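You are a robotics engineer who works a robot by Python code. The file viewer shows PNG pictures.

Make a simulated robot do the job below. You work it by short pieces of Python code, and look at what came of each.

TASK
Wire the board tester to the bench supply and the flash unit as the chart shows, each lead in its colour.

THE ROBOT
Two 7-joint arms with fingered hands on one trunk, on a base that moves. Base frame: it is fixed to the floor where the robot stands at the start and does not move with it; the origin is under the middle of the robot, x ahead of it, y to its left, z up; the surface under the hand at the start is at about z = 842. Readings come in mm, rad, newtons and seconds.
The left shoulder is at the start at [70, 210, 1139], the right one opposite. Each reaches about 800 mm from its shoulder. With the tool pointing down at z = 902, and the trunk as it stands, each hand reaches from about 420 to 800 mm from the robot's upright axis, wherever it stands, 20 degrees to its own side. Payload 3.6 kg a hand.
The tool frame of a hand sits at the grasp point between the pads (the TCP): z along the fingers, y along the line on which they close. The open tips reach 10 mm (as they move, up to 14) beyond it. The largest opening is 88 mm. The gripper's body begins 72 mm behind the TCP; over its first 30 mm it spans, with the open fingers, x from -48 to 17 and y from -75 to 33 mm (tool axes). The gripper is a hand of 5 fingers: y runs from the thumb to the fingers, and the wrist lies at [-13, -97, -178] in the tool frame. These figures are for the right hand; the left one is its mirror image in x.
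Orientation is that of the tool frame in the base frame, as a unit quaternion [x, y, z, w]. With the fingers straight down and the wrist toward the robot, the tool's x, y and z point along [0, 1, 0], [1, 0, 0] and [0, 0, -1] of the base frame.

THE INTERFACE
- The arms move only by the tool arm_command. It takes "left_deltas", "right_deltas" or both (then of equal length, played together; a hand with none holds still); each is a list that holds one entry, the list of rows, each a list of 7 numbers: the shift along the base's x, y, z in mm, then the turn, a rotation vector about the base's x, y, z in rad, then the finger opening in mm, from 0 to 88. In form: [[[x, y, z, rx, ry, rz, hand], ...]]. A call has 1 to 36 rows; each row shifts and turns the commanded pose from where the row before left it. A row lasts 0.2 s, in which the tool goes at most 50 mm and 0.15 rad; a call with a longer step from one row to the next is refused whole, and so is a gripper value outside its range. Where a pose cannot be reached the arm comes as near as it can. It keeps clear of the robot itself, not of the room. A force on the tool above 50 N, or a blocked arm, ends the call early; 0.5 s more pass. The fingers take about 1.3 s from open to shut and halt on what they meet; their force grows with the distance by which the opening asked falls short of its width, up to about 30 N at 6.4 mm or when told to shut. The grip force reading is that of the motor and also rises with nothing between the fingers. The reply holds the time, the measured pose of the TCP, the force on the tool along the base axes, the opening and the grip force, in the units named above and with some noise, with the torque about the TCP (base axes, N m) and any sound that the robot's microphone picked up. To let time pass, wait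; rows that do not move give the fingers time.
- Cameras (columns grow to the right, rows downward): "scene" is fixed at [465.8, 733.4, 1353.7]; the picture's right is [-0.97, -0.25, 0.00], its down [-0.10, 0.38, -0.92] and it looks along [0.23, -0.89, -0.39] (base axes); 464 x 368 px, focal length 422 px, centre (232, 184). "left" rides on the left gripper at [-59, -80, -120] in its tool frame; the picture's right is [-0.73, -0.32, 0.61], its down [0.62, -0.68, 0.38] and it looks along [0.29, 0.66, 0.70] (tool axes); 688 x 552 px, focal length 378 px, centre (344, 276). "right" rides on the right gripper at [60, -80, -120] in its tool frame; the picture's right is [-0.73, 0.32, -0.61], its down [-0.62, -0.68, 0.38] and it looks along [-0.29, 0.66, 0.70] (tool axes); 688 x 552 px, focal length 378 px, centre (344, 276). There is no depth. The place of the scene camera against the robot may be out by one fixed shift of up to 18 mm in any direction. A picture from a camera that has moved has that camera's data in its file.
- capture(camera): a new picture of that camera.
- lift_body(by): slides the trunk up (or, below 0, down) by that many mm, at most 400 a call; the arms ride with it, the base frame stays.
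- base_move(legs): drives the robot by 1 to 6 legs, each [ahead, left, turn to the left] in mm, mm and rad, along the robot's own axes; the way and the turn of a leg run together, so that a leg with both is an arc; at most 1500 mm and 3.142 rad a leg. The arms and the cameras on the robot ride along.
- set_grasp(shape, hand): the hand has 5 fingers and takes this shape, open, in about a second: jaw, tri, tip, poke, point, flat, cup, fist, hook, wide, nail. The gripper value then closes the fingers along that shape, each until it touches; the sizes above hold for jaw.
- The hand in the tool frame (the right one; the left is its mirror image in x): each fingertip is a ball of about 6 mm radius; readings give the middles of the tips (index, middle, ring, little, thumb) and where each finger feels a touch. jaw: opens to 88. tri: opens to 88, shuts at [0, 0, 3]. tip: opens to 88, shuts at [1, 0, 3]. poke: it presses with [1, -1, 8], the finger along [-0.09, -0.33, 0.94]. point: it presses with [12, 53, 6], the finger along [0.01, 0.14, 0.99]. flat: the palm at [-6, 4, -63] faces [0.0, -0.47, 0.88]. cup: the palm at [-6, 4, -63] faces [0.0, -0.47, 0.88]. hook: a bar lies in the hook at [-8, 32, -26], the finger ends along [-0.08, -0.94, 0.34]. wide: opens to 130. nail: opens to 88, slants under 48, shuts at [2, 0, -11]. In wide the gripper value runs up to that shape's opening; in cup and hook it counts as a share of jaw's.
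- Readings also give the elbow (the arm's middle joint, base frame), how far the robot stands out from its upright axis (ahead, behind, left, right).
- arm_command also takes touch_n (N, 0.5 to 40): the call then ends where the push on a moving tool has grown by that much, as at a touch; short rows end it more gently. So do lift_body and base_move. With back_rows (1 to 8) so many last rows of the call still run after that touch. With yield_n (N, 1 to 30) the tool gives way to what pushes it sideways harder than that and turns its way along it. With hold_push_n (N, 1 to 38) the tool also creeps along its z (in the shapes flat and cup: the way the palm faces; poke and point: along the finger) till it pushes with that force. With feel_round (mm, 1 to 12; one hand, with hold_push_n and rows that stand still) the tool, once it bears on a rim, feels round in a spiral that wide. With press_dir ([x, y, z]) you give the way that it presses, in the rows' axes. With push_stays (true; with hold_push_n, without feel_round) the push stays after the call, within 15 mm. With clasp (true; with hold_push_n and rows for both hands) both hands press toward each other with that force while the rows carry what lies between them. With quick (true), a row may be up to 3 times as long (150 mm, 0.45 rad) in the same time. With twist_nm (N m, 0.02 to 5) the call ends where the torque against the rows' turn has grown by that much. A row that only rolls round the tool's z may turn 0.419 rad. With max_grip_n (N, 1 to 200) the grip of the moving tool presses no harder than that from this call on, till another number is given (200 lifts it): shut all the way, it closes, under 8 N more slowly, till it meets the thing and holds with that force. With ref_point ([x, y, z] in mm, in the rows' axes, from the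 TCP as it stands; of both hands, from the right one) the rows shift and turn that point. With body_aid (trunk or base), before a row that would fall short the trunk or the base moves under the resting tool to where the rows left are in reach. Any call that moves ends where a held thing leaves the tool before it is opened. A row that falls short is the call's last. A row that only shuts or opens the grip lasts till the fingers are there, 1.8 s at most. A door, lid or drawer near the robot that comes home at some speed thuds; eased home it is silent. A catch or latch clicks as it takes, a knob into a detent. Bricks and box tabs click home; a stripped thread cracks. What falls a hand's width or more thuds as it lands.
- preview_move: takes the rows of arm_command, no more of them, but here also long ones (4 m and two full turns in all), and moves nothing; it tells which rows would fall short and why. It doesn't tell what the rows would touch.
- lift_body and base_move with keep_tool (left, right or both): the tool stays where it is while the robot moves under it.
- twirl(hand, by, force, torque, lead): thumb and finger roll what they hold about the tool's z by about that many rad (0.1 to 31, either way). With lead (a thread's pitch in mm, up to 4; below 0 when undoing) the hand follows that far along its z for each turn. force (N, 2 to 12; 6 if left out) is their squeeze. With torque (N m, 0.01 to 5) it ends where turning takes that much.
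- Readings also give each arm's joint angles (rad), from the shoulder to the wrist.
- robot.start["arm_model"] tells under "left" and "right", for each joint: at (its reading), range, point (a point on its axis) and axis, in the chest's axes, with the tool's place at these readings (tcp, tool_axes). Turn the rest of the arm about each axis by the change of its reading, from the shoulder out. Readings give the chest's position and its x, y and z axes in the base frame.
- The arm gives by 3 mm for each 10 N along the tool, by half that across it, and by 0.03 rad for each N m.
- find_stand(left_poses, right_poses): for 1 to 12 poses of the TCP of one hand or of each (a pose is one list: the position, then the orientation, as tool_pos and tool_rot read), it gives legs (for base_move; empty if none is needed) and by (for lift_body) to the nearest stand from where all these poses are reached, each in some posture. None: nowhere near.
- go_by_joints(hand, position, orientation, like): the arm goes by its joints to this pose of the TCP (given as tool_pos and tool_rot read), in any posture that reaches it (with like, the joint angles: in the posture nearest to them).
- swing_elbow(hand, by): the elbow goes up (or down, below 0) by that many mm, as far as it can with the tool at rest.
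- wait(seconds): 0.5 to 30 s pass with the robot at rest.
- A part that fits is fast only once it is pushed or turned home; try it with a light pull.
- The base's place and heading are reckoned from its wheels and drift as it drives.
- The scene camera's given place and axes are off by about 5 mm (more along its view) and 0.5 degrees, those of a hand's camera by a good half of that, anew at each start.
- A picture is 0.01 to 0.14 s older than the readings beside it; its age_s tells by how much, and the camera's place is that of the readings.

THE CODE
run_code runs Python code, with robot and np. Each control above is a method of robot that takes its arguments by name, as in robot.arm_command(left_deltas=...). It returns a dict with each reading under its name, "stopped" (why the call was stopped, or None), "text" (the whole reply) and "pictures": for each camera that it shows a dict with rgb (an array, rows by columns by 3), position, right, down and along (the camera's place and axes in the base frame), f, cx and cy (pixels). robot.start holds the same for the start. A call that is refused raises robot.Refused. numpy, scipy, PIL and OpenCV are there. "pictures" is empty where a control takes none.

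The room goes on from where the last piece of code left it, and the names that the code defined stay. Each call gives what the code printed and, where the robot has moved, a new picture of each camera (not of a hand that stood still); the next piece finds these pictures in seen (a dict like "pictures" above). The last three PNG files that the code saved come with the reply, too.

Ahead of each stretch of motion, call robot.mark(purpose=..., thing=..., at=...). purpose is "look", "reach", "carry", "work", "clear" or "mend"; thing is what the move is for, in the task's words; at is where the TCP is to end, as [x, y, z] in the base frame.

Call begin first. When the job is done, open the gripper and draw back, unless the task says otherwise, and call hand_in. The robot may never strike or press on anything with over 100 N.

Request:
begin()

```text
The code runs in /workdir/runs/start0.
time_s: 0.0
left_tool_pos: [487.0, 293.1, 1117.6]
left_tool_rot: [0.708, 0.707, 0.0, -0.001]
left_ft_force: [0.2, 0.6, 0.2]
left_wrist_torque: [-0.04, 0.02, 0.02]
left_opening: 87.7
left_grip_force: 0.1
left_shape: jaw
left_fingertips: [[-5.3, 48.9, 1.4], [9.5, 50.6, 3.0], [23.2, 49.5, -0.1], [35.9, 47.1, -16.1], [0.8, -49.4, 0.9]]
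left_joint angles: [2.107, 1.236, -1.66, 2.023, 1.452, -1.412, 0.799]
left_elbow: [180.7, 489.1, 1203.8]
right_tool_pos: [527.7, -210.9, 1214.0]
right_tool_rot: [0.708, 0.707, 0.0, 0.0]
right_ft_force: [-0.4, 0.1, -0.6]
right_wrist_torque: [0.01, 0.02, 0.03]
right_opening: 87.7
right_grip_force: 0.1
right_shape: jaw
right_fingertips: [[5.1, 49.6, 2.8], [-8.5, 50.5, 4.1], [-22.8, 50.0, 0.1], [-36.6, 48.7, -16.1], [0.1, -49.7, 0.3]]
right_joint angles: [-0.386, 2.475, 0.745, 1.698, 1.972, -1.087, 0.756]
right_elbow: [183.0, -385.1, 1364.4]
trunk travel left (down, up): [-675.0, 265.0]
robot x, y, heading: [-0.4, -1.8, 0.002]
stands out: [592.0, 267.0, 558.0, 463.0]
chest position: [2.2, -0.4, 1139.1]
chest axes: [[1.0, 0.0, -0.0023], [0.0, 1.0, -0.0004], [0.0023, 0.0004, 1.0]]
at 0 s; pictures: scene, right, left
```

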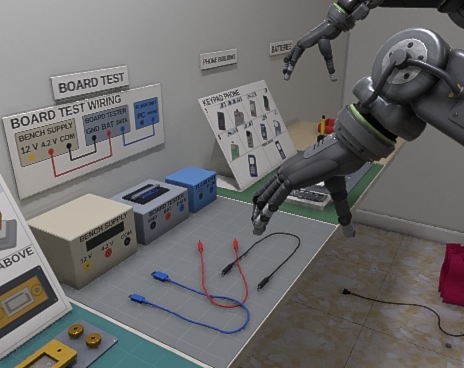

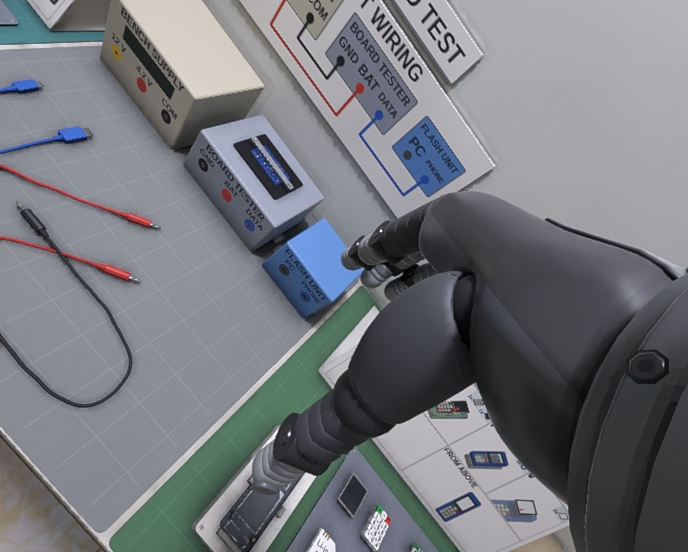

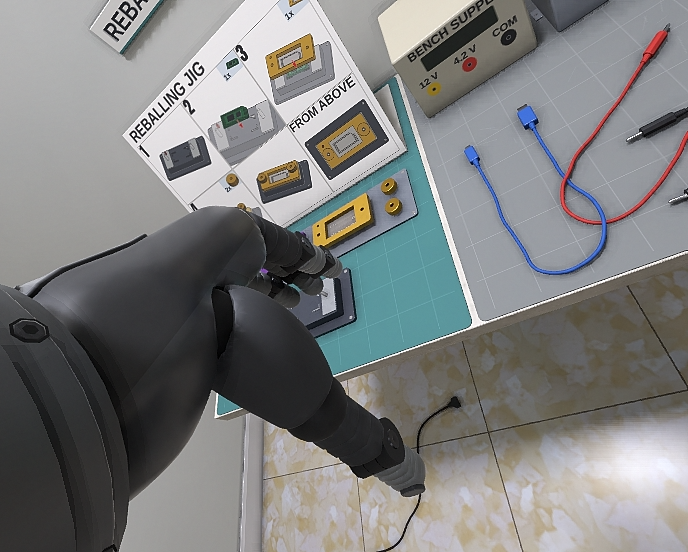

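```python
from PIL import Image
import cv2, json
S=robot.start
print(S.keys())
P0=S['pictures']
for k,p in P0.items():
    print(k,{a:(b if a!='rgb' else b.shape) for a,b in p.items()})
print(S['arm_model'])
def zoom(p,box,s,name):
    im=Image.fromarray(p['rgb']).crop(box)
    im=im.resize((im.width*s,im.height*s),Image.BICUBIC); im.save(name)
zoom(P0['scene'],(0,60,330,368),4,'a.png')
zoom(P0['right'],(0,0,480,330),3,'b.png')
zoom(P0['left'],(380,0,688,300),4,'c.png')
```

```text
dict_keys(['stopped', 'text', 'time_s', 'left_tool_pos', 'left_tool_rot', 'left_ft_force', 'left_wrist_torque', 'left_opening', 'left_grip_force', 'left_shape', 'left_fingertips', 'left_joint angles', 'left_elbow', 'right_tool_pos', 'right_tool_rot', 'right_ft_force', 'right_wrist_torque', 'right_opening', 'right_grip_force', 'right_shape', 'right_fingertips', 'right_joint angles', 'right_elbow', 'trunk travel left (down, up)', 'robot x, y, heading', 'stands out', 'chest position', 'chest axes', 'pictures', 'arm_model'])
scene {'position': array([ 465.8,  733.4, 1353.7]), 'right': array([-0.9674, -0.2533,  0.    ]), 'down': array([-0.099 ,  0.3781, -0.9204]), 'along': array([ 0.2331, -0.8904, -0.3909]), 'f': 421.7, 'cx': 232.0, 'cy': 184.0, 'age_s': 0.107, 'rgb': (368, 464, 3)}
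right {'position': array([ 449. , -150.6, 1333.8]), 'right': array([ 0.324 , -0.7253,  0.6075]), 'down': array([-0.6811, -0.6245, -0.3822]), 'along': array([ 0.6565, -0.2899, -0.6963]), 'f': 378.5, 'cx': 344.0, 'cy': 276.0, 'age_s': 0.1, 'rgb': (552, 688, 3)}
left {'position': array([ 408.6,  234.7, 1238.7]), 'right': array([-0.3238, -0.7258, -0.6068]), 'down': array([-0.6814,  0.6239, -0.3826]), 'along': array([ 0.6564,  0.2895, -0.6966]), 'f': 378.5, 'cx': 344.0, 'cy': 276.0, 'age_s': 0.092, 'rgb': (552, 688, 3)}
{'left': {'at': [2.10679, 1.23499, -1.66068, 2.02266, 1.45176, -1.41232, 0.79901], 'range': [[-1.15192, 2.96706], [-0.40143, 2.56563], [-2.56563, 2.56563], [0.03491, 2.51327], [-2.86234, 2.86234], [-1.41372, 1.41372], [-3.00197, 3.00197]], 'point': [[67.4, 141.8, 0.4], [67.4, 209.8, 0.4], [93.4, 296.7, 16.0], [179.0, 489.8, 64.1], [257.3, 444.4, 100.8], [384.8, 304.3, 158.3], [418.1, 304.3, 114.5]], 'axis': [[0.0, -1.0, -0.0004], [-0.5127, -0.0004, 0.8586], [-0.2829, -0.9441, -0.1694], [0.438, 0.03, -0.8985], [-0.6441, 0.7076, -0.2904], [-0.5706, -0.6974, -0.4336], [-0.6047, -0.0005, 0.7965]], 'slides': [False, False, False, False, False, False, False], 'tcp': [482.4, 291.8, -19.2], 'tool_axes': [[-0.0002, 1.0, 0.0004], [1.0, 0.0002, 0.0036], [0.0036, 0.0004, -1.0]]}, 'right': {'at': [-0.38572, 2.47505, 0.74456, 1.69873, 1.97205, -1.08734, 0.75608], 'range': [[-1.15192, 2.96706], [-0.40143, 2.56563], [-2.56563, 2.56563], [0.03491, 2.51327], [-2.86234, 2.86234], [-1.41372, 1.41372], [-3.00197, 3.00197]], 'point': [[67.4, -142.9, 0.2], [67.4, -210.8, 0.2], [94.4, -267.7, 67.3], [182.0, -385.1, 227.0], [267.6, -344.4, 250.3], [424.9, -224.2, 254.2], [458.2, -224.1, 210.5]], 'axis': [[0.0, -1.0, -0.0004], [-0.9274, -0.0002, 0.3742], [0.2941, -0.6186, 0.7286], [-0.4583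, 0.5776, 0.6755], [0.7944, 0.6071, 0.0198], [0.546, -0.7279, 0.4147], [0.605, 0.0001, -0.7962]], 'slides': [False, False, False, False, False, False, False], 'tcp': [522.5, -211.5, 76.8], 'tool_axes': [[0.0004, 1.0, 0.0005], [1.0, -0.0004, 0.004], [0.004, 0.0005, -1.0]]}}
at 0 s; pictures: a.png, b.png, c.png
```

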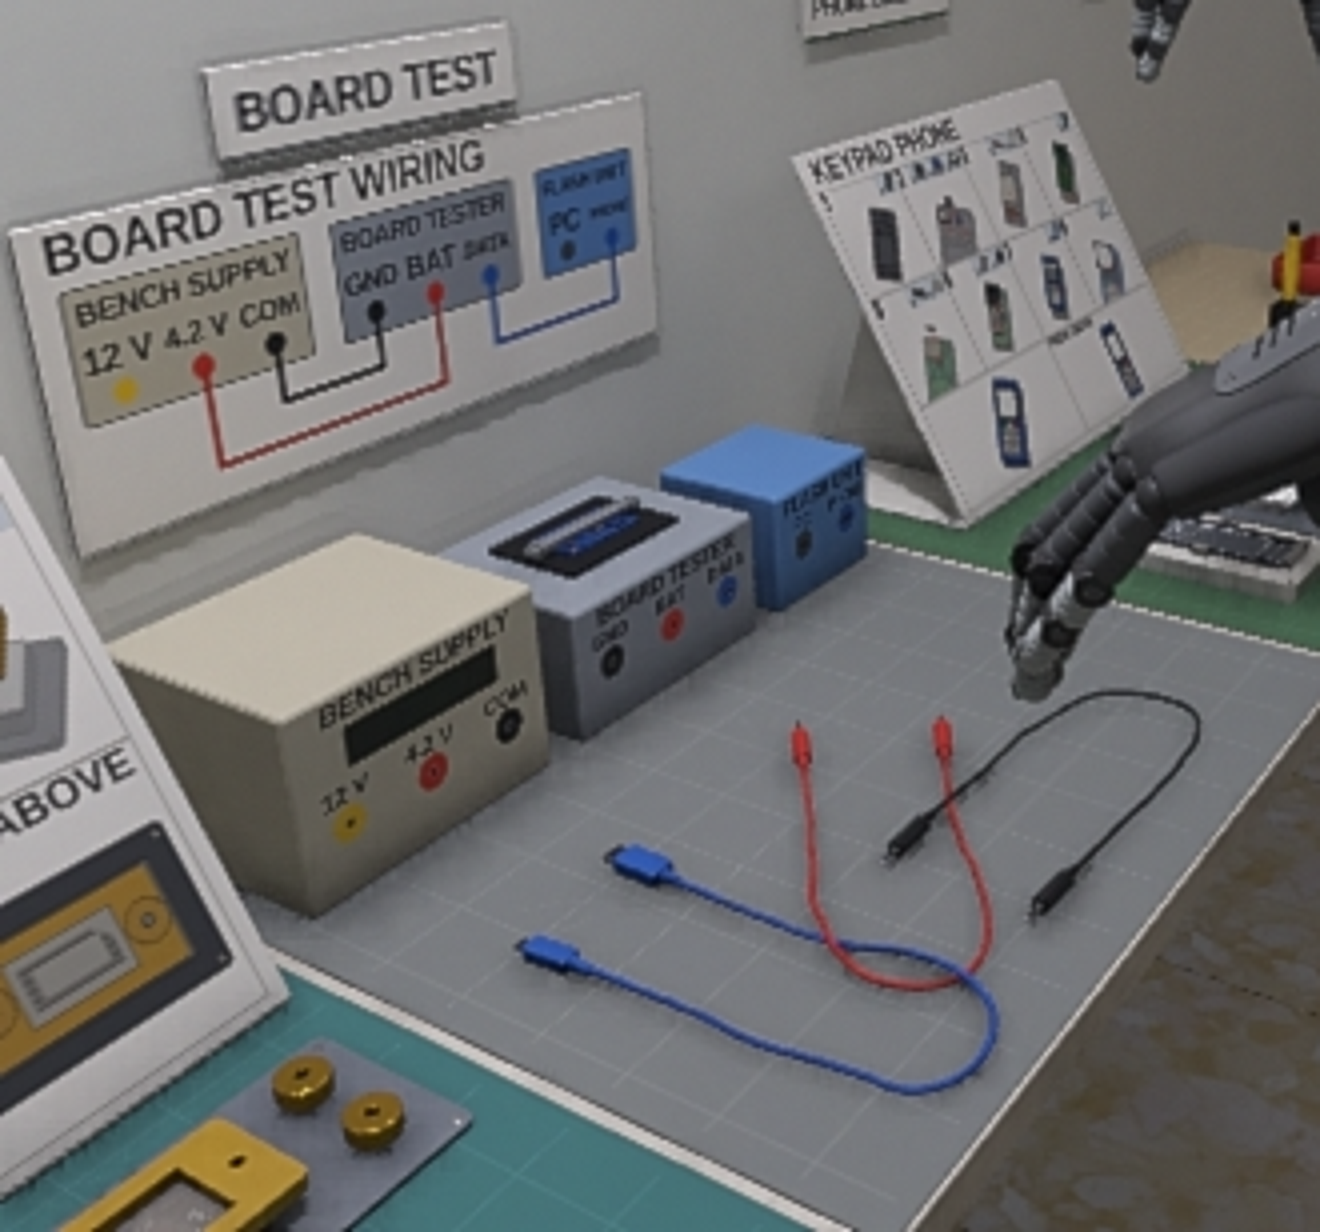

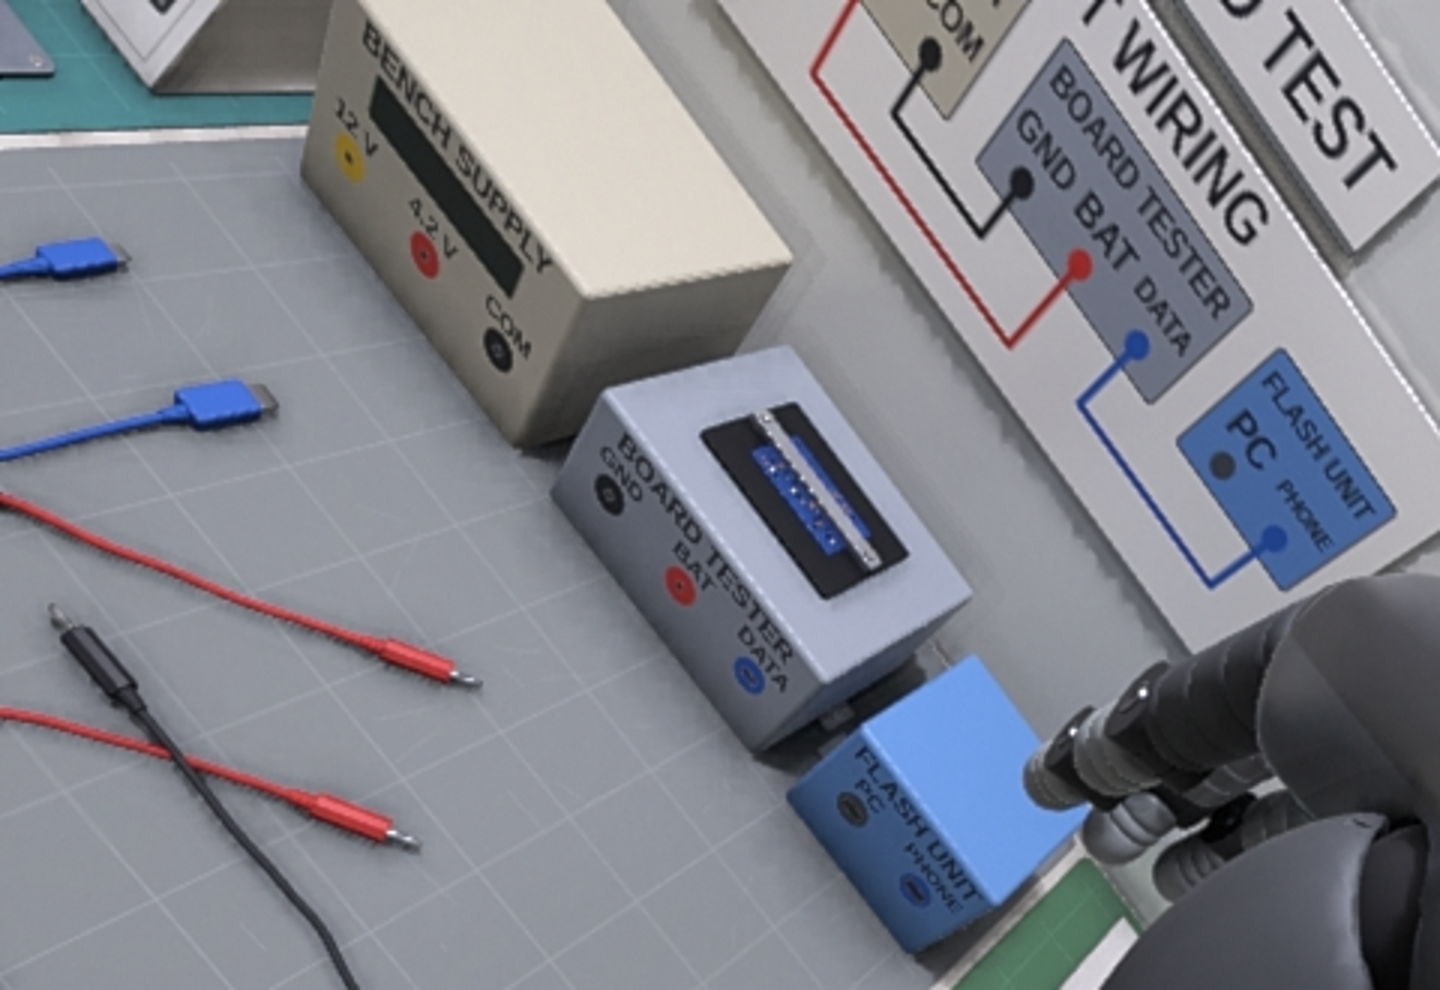

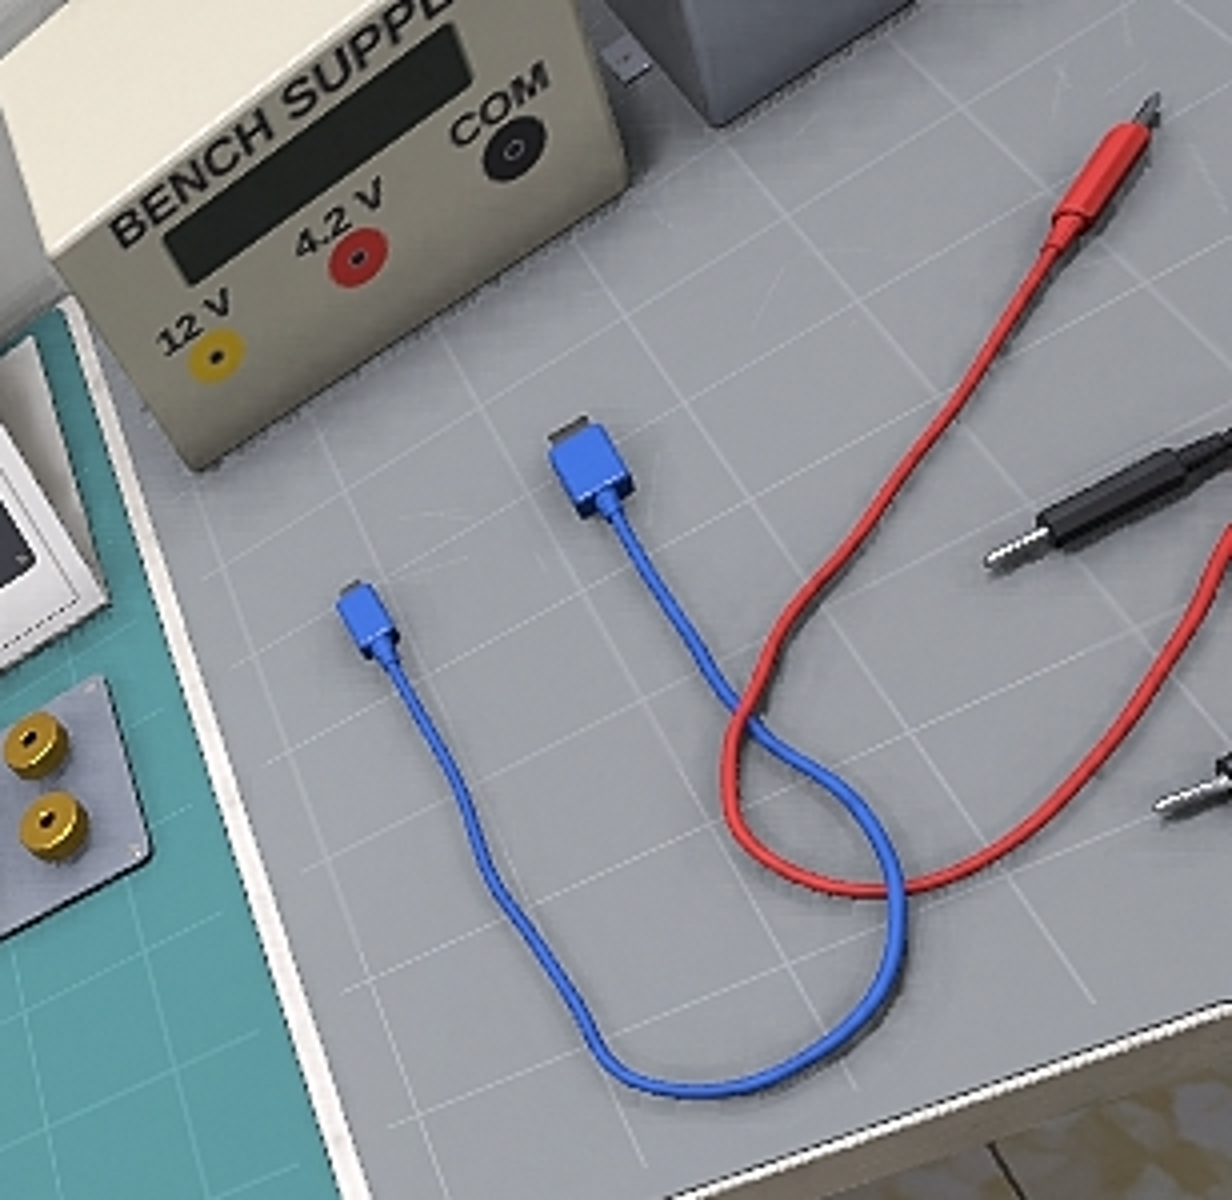

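```python
from scipy.spatial.transform import Rotation as Rot
def ray(p,u,v):
    d=p['along']+p['right']*(u-p['cx'])/p['f']+p['down']*(v-p['cy'])/p['f']
    return np.array(p['position'],float),d/np.linalg.norm(d)
def onz(p,u,v,z):
    o,d=ray(p,u,v); return o+d*(z-o[2])/d[2]
def onplane(p,u,v,p0,n):
    o,d=ray(p,u,v); return o+d*np.dot(np.array(p0)-o,n)/np.dot(d,n)
def proj(p,X):
    X=np.array(X,float)-p['position']; z=X@p['along']
    return np.stack([p['cx']+p['f']*(X@p['right'])/z,p['cy']+p['f']*(X@p['down'])/z],-1)
def tri(obs):
    A=np.zeros((3,3));b=np.zeros(3)
    rs=[ray(*o) for o in obs]
    for o,d in rs:
        M=np.eye(3)-np.outer(d,d);A+=M;b+=M@o
    X=np.linalg.solve(A,b)
    return X,[round(float(np.linalg.norm(np.cross(X-o,d))),1) for o,d in rs]
def cap(cam,n=6):
    ps=[robot.capture(camera=cam)['pictures'][cam] for i in range(n)]
    p=dict(ps[-1]); p['rgb']=np.mean([q['rgb'].astype(float) for q in ps],0).round().astype(np.uint8)
    for k in ['position','right','down','along']:
        p[k]=np.mean([q[k] for q in ps],0)
    return p
from PIL import ImageDraw
def zg(p,box,s,name,pts=None,step=None):
    im=Image.fromarray(p['rgb']).crop(box)
    im=im.resize((im.width*s,im.height*s),Image.BICUBIC)
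    d=ImageDraw.Draw(im)
    step=step or (10 if s>=6 else 20)
    for u in range((box[0]//step+1)*step,box[2],step):
        x=(u-box[0])*s; d.line([(x,0),(x,8)],fill=(255,255,0)); d.text((x+2,8),str(u),fill=(255,255,0))
    for v in range((box[1]//step+1)*step,box[3],step):
        y=(v-box[1])*s; d.line([(0,y),(8,y)],fill=(255,255,0)); d.text((10,y-4),str(v),fill=(255,255,0))
    if pts is not None:
        for (u,v) in pts:
            x=(u-box[0])*s;y=(v-box[1])*s
            d.line([(x-5,y),(x+5,y)],fill=(0,255,0));d.line([(x,y-5),(x,y+5)],fill=(0,255,0))
    im.save(name)
A={c:cap(c,8) for c in ['scene','left','right']}
for c in A: print({a:(b if a!='rgb' else b.shape) for a,b in A[c].items()})
zg(A['right'],(170,120,350,330),6,'a.png')
zg(A['scene'],(60,160,230,300),8,'b.png')
zg(A['left'],(400,0,600,180),6,'c.png')
```

```text
{'position': array([ 465.8,  733.4, 1353.7]), 'right': array([-0.9674, -0.2533,  0.    ]), 'down': array([-0.099 ,  0.3781, -0.9204]), 'along': array([ 0.2331, -0.8904, -0.3909]), 'f': 421.7, 'cx': 232.0, 'cy': 184.0, 'age_s': 0.107, 'rgb': (368, 464, 3)}
{'position': array([ 408.6,  234.7, 1238.7]), 'right': array([-0.3238, -0.7258, -0.6068]), 'down': array([-0.6814,  0.6239, -0.3826]), 'along': array([ 0.6564,  0.2895, -0.6966]), 'f': 378.5, 'cx': 344.0, 'cy': 276.0, 'age_s': 0.092, 'rgb': (552, 688, 3)}
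{'position': array([ 449. , -150.6, 1333.8]), 'right': array([ 0.324 , -0.7253,  0.6075]), 'down': array([-0.6811, -0.6245, -0.3822]), 'along': array([ 0.6565, -0.2899, -0.6963]), 'f': 378.5, 'cx': 344.0, 'cy': 276.0, 'age_s': 0.1, 'rgb': (552, 688, 3)}
at 0 s; pictures: a.png, b.png, c.png
```

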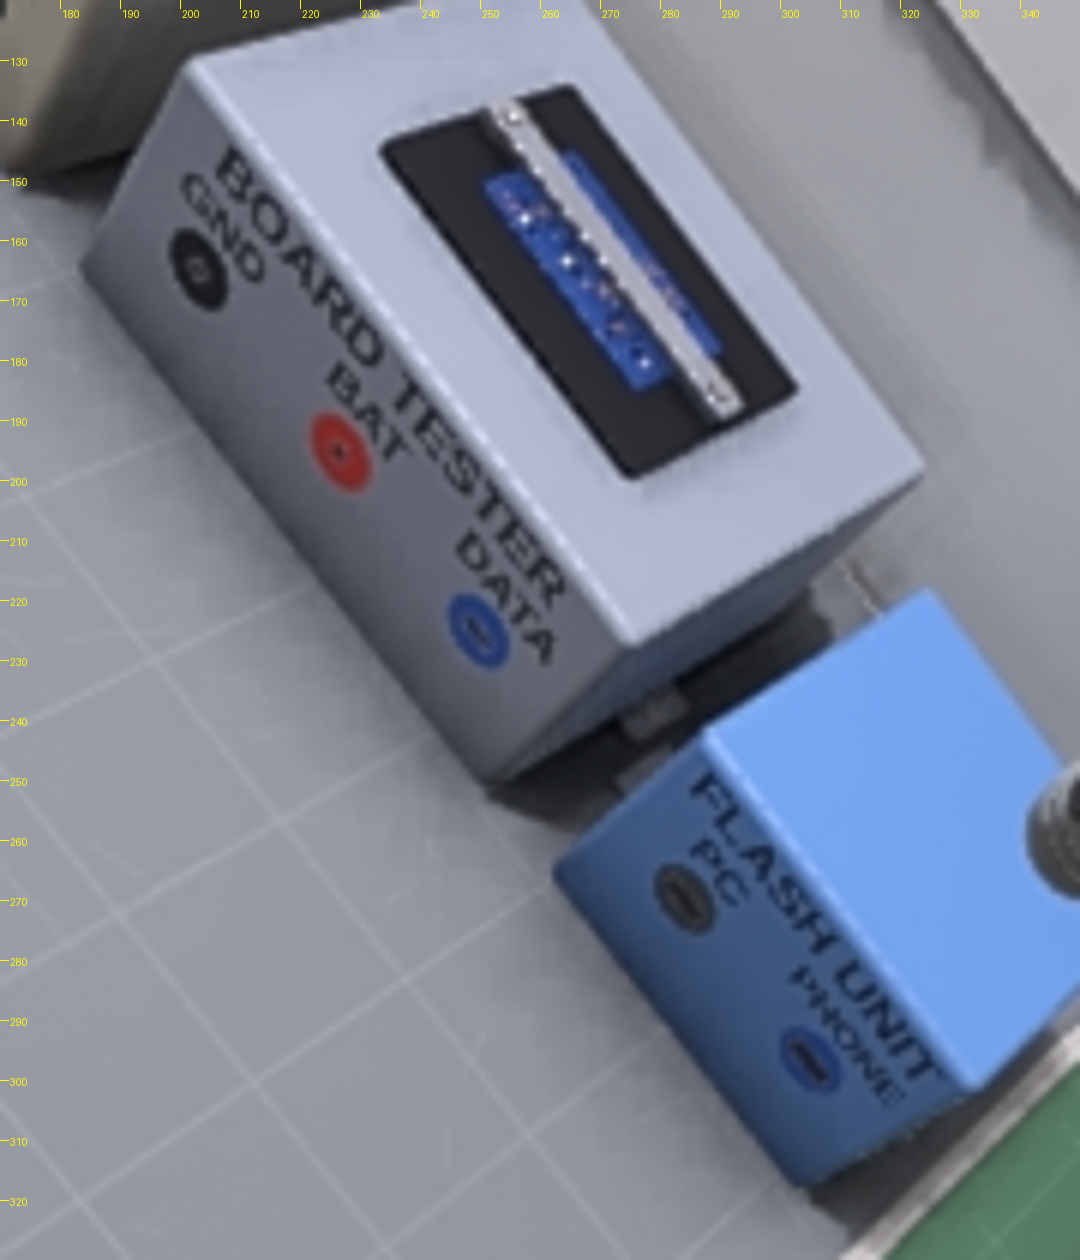

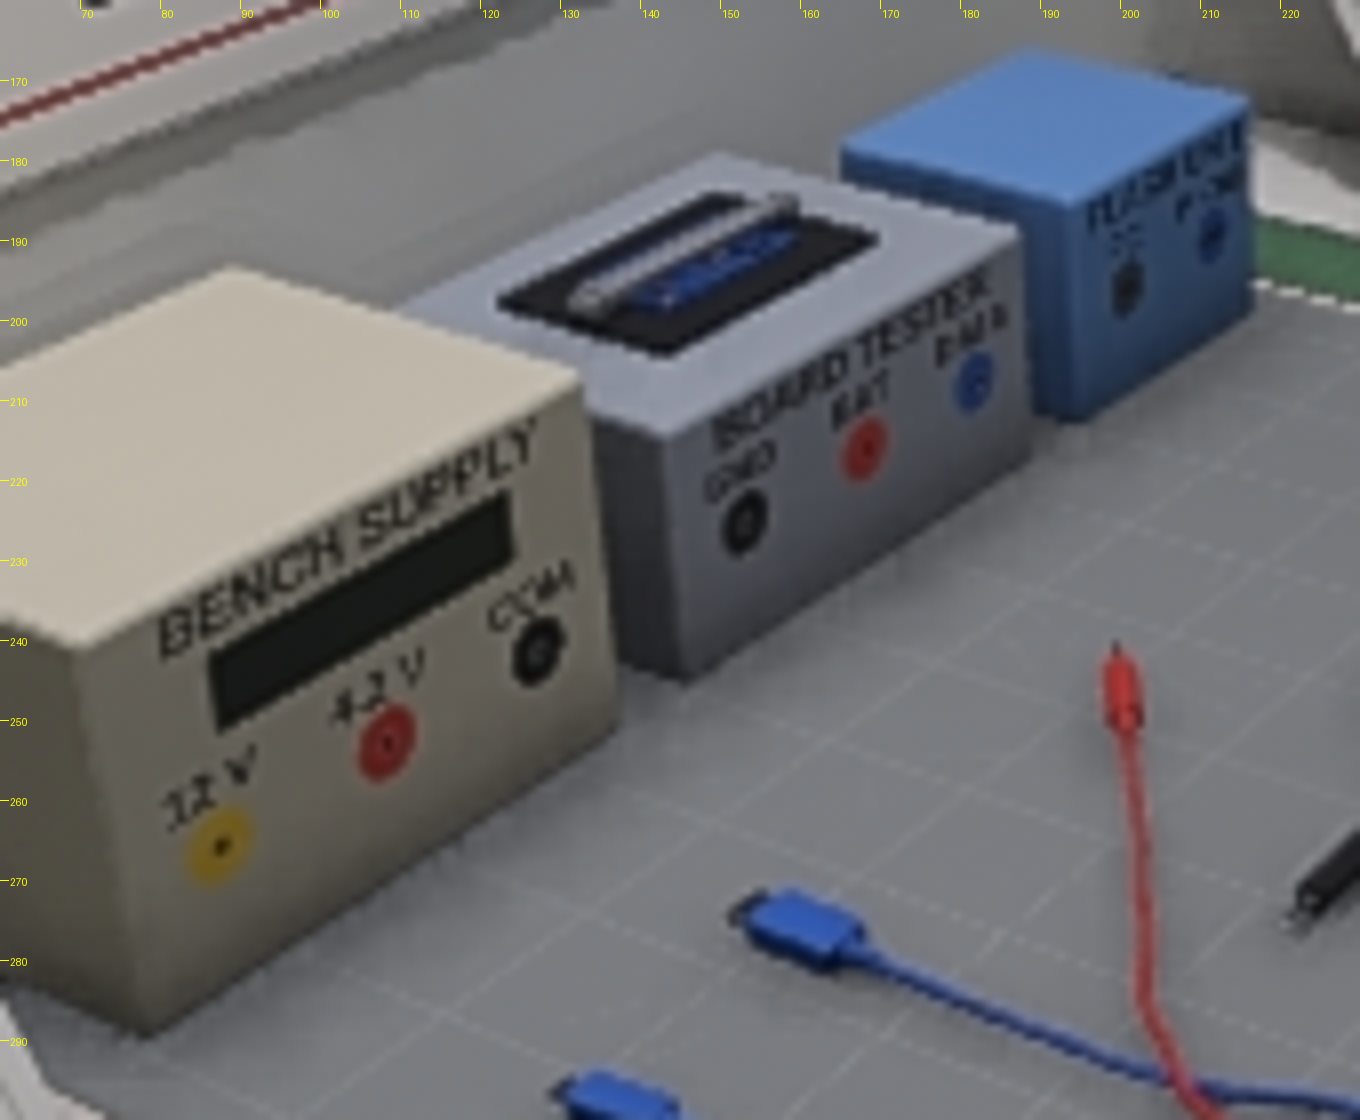

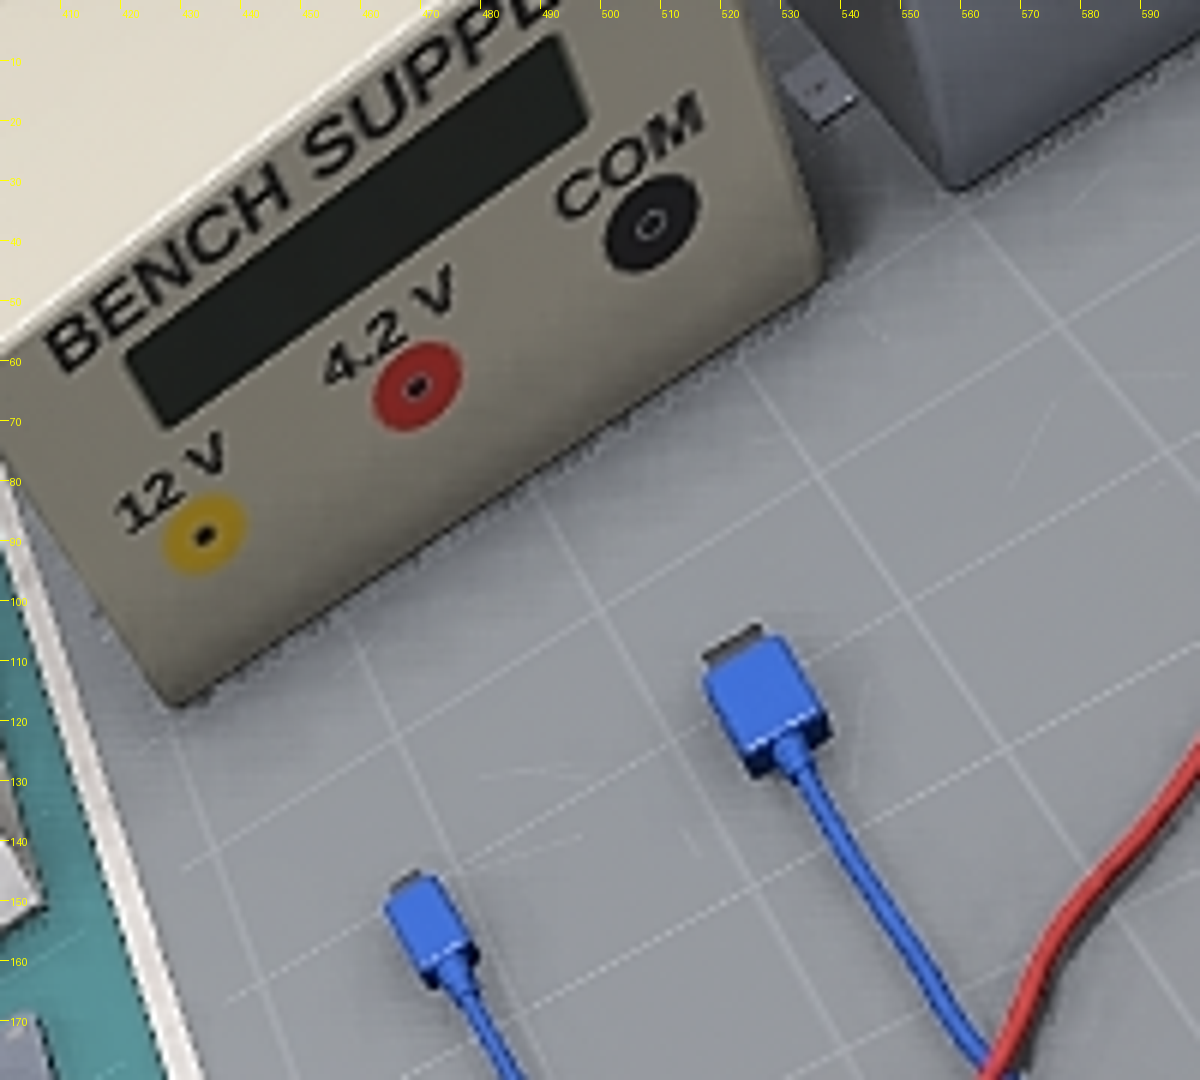

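```python
zg(A['right'],(0,0,220,180),6,'a.png')
zg(A['right'],(0,170,180,320),7,'b.png')
zg(A['left'],(560,0,688,240),5,'c.png')
```

```text
at 0 s; pictures: a.png, b.png, c.png
```

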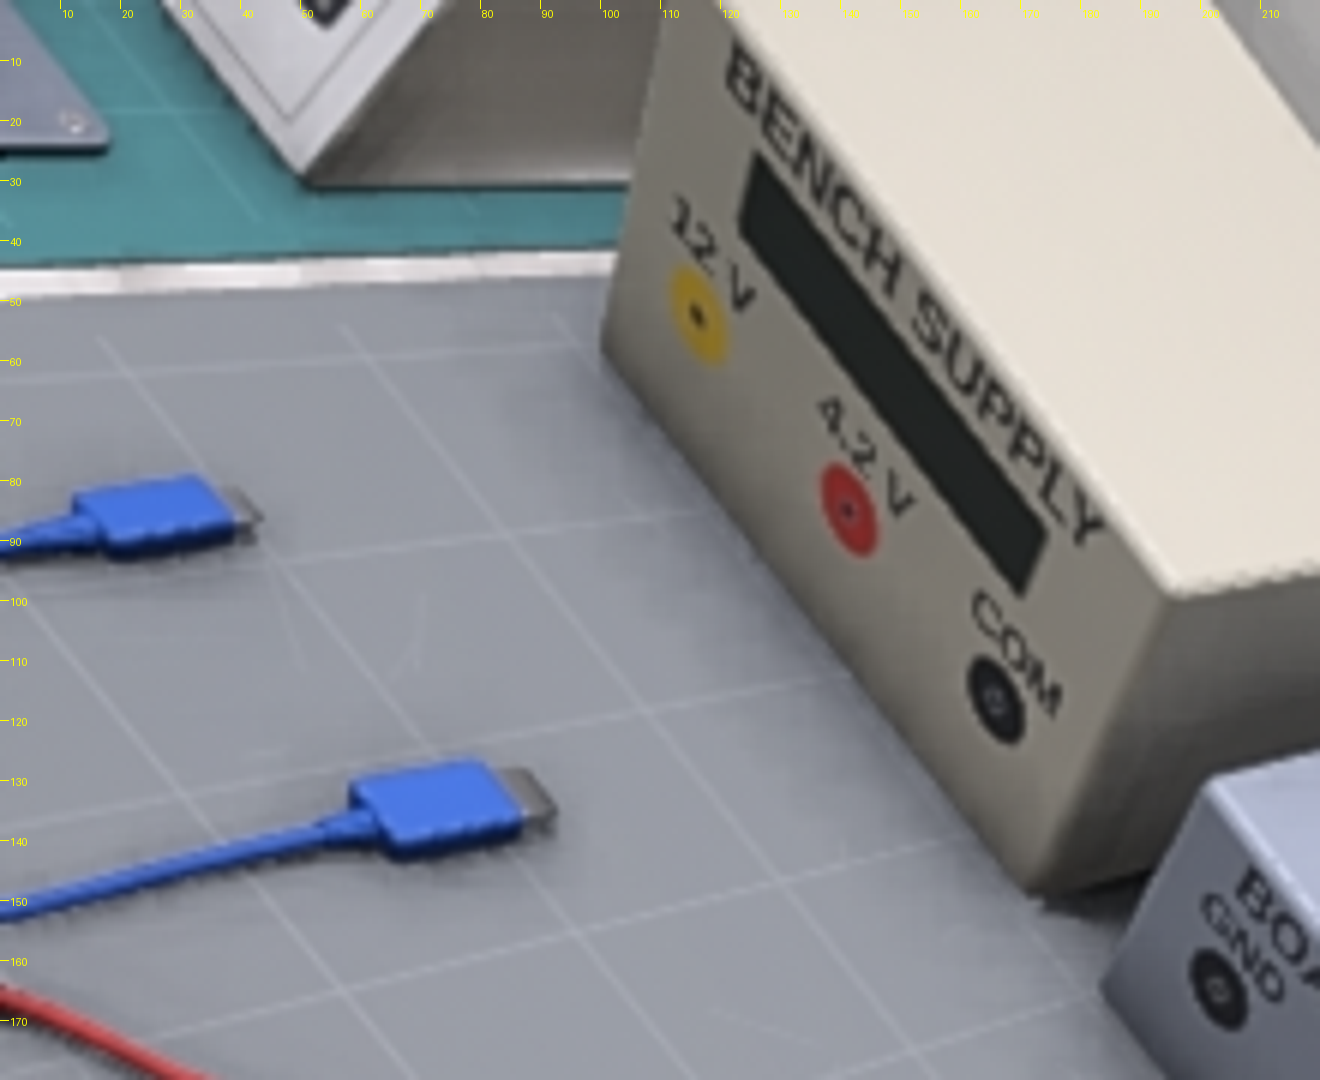

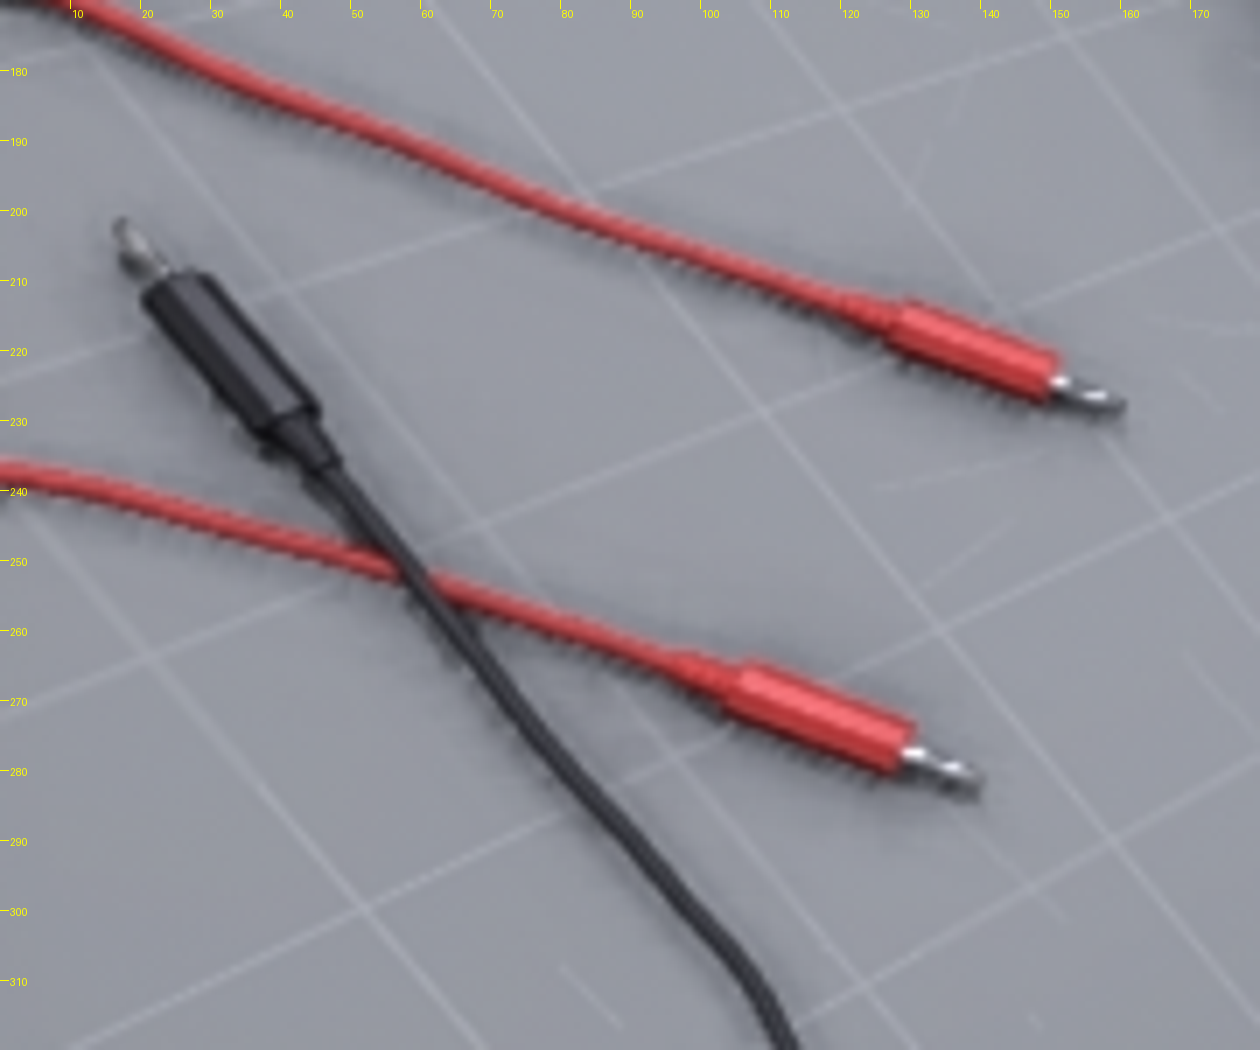

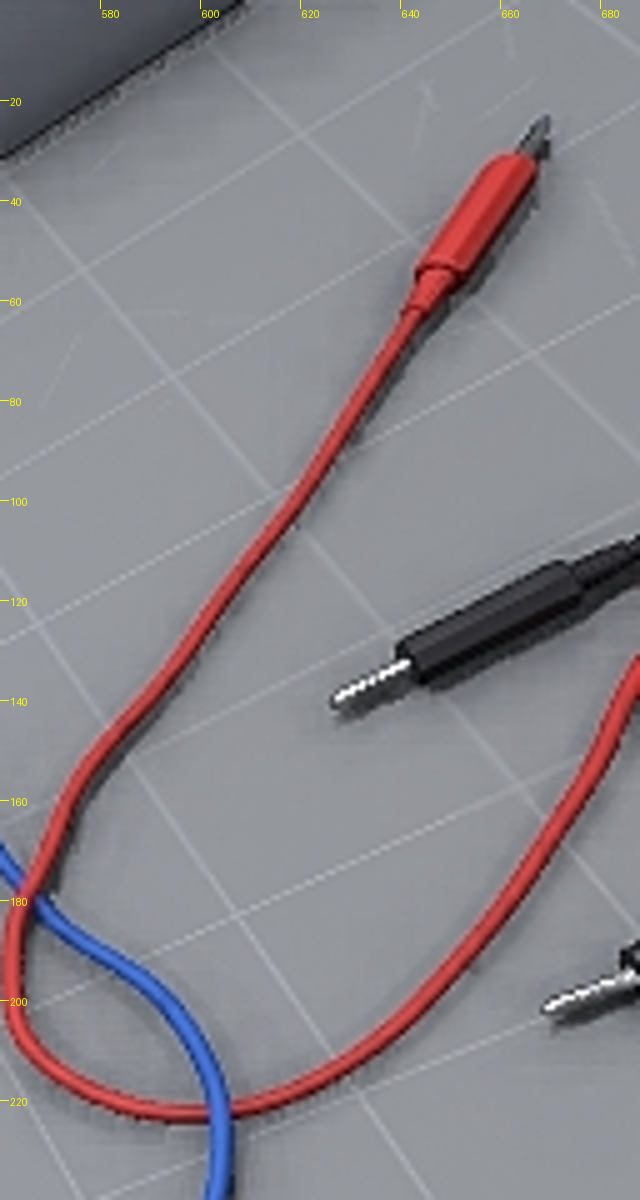

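```python
L,R_,Sc=A['left'],A['right'],A['scene']
pts={
'12V':dict(left=(400+205/6,536/6),right=(697/6,315/6),scene=(60+221/8,160+846/8)),
'4.2V':dict(left=(400+417/6,386/6),right=(849/6,510/6),scene=(60+387/8,160+742/8)),
'COM':dict(left=(400+651/6,223/6),right=(995/6,700/6),scene=(60+538/8,160+651/8)),
'GND':dict(right=(170+198/6,120+269/6),scene=(60+744/8,160+522/8)),
'BAT':dict(right=(170+340/6,120+452/6),scene=(60+865/8,160+449/8)),
'DATA':dict(right=(170+478/6,120+631/6),scene=(60+974/8,160+381/8)),
'PC':dict(right=(170+684/6,120+899/6),scene=(60+1126/8,160+288/8)),
'PHONE':dict(right=(170+809/6,120+1060/6),scene=(60+1211/8,160+237/8)),
'red1tip':dict(left=(560+546/5,118/5),right=(1125/7,170+404/7),scene=(60+1116/8,160+643/8)),
'blk1tip':dict(left=(560+332/5,704/5),right=(117/7,170+220/7),scene=(60+1291/8,160+925/8)),
'supFL':dict(left=(400+176/6,708/6),right=(602/6,352/6),scene=(60+147/8,160+1038/8)),
'supFR':dict(left=(400+826/6,280/6),right=(1035/6,900/6),scene=(60+620/8,160+728/8)),
'tesFL':dict(left=(400+957/6,192/6),right=(170+81/6,120+268/6),scene=(60+684/8,160+686/8)),
}
for k,o in pts.items():
    print(k, tri([(A[c],*uv) for c,uv in o.items()]), tri([(A[c],*uv) for c,uv in o.items() if c!='scene']) if len(o)==3 else '')
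def top(p,z,x0,x1,y0,y1,s=2):
    # image: up = +x, left = +y
    xs=x1-(np.arange(int((x1-x0)*s))+.5)/s; ys=y1-(np.arange(int((y1-y0)*s))+.5)/s
    X,Y=np.meshgrid(xs,ys,indexing='ij')
    uv=proj(p,np.stack([X,Y,np.full_like(X,z)],-1))-0.5
    im=cv2.remap(p['rgb'],uv[...,0].astype(np.float32),uv[...,1].astype(np.float32),cv2.INTER_CUBIC)
    im=Image.fromarray(im); d=ImageDraw.Draw(im)
    st=50 if (x1-x0)>200 else 10
    for x in range(int(np.ceil(x0/st)*st),int(x1),st):
        d.line([(0,(x1-x)*s),(10,(x1-x)*s)],fill=(255,255,0)); d.text((12,(x1-x)*s-5),str(x),fill=(255,255,0))
    for y in range(int(np.ceil(y0/st)*st),int(y1),st):
        d.line([((y1-y)*s,0),((y1-y)*s,10)],fill=(255,255,0)); d.text(((y1-y)*s-8,12),str(y),fill=(255,255,0))
    return im
top(L,846,380,850,-350,300).save('a.png');top(R_,846,380,850,-350,300).save('b.png');top(Sc,846,380,850,-350,300).save('c.png')
```

```text
12V (array([916.51955519, 128.57308   , 880.06880331]), [2.8, 0.7, 2.1]) (array([917.34020527, 129.10398569, 878.04826062]), [1.7, 1.7])
4.2V (array([901.42060397,  75.65009127, 879.76744367]), [2.8, 0.5, 2.3]) (array([902.3307094 ,  76.09049975, 877.51721173]), [1.5, 1.5])
COM (array([885.92222101,  23.14831127, 879.16455757]), [2.7, 0.5, 2.2]) (array([886.5443719 ,  23.4093787 , 877.18222036]), [1.5, 1.5])
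GND (array([862.63745838, -58.81270118, 880.12302979]), [1.2, 1.2]) 
BAT (array([ 847.12604089, -112.0831965 ,  879.47732389]), [1.1, 1.1]) 
DATA (array([ 831.87606531, -165.09205398,  878.97078234]), [1.4, 1.4]) 
PC (array([ 808.22383589, -246.34212232,  878.00014127]), [1.6, 1.6]) 
PHONE (array([ 793.93948452, -296.71670259,  877.00660769]), [1.5, 1.5]) 
red1tip (array([754.95226576, -76.84752929, 842.8502162 ]), [3.3, 0.3, 3.4]) (array([755.70746113, -76.88945441, 839.09106336]), [1.2, 1.2])
blk1tip (array([667.00848069,  46.89655302, 844.71859289]), [3.1, 1.0, 2.8]) (array([668.50720774,  47.5994696 , 839.72770076]), [0.5, 0.5])
supFL (array([926.58925902, 154.22169337, 839.54881638]), [2.4, 0.2, 2.2]) (array([926.97882969, 154.71335262, 837.72226392]), [1.2, 1.2])
supFR (array([880.24376287,  -5.67379642, 837.94133083]), [3.2, 1.0, 2.3]) (array([882.40921082,  -5.44775745, 834.35998017]), [1.7, 1.7])
tesFL (array([872.42726567, -32.20461876, 837.62999489]), [2.9, 0.6, 2.3]) (array([872.69527728, -32.07265973, 835.74927689]), [1.7, 1.7])
at 0 s; pictures: a.png, b.png, c.png
```

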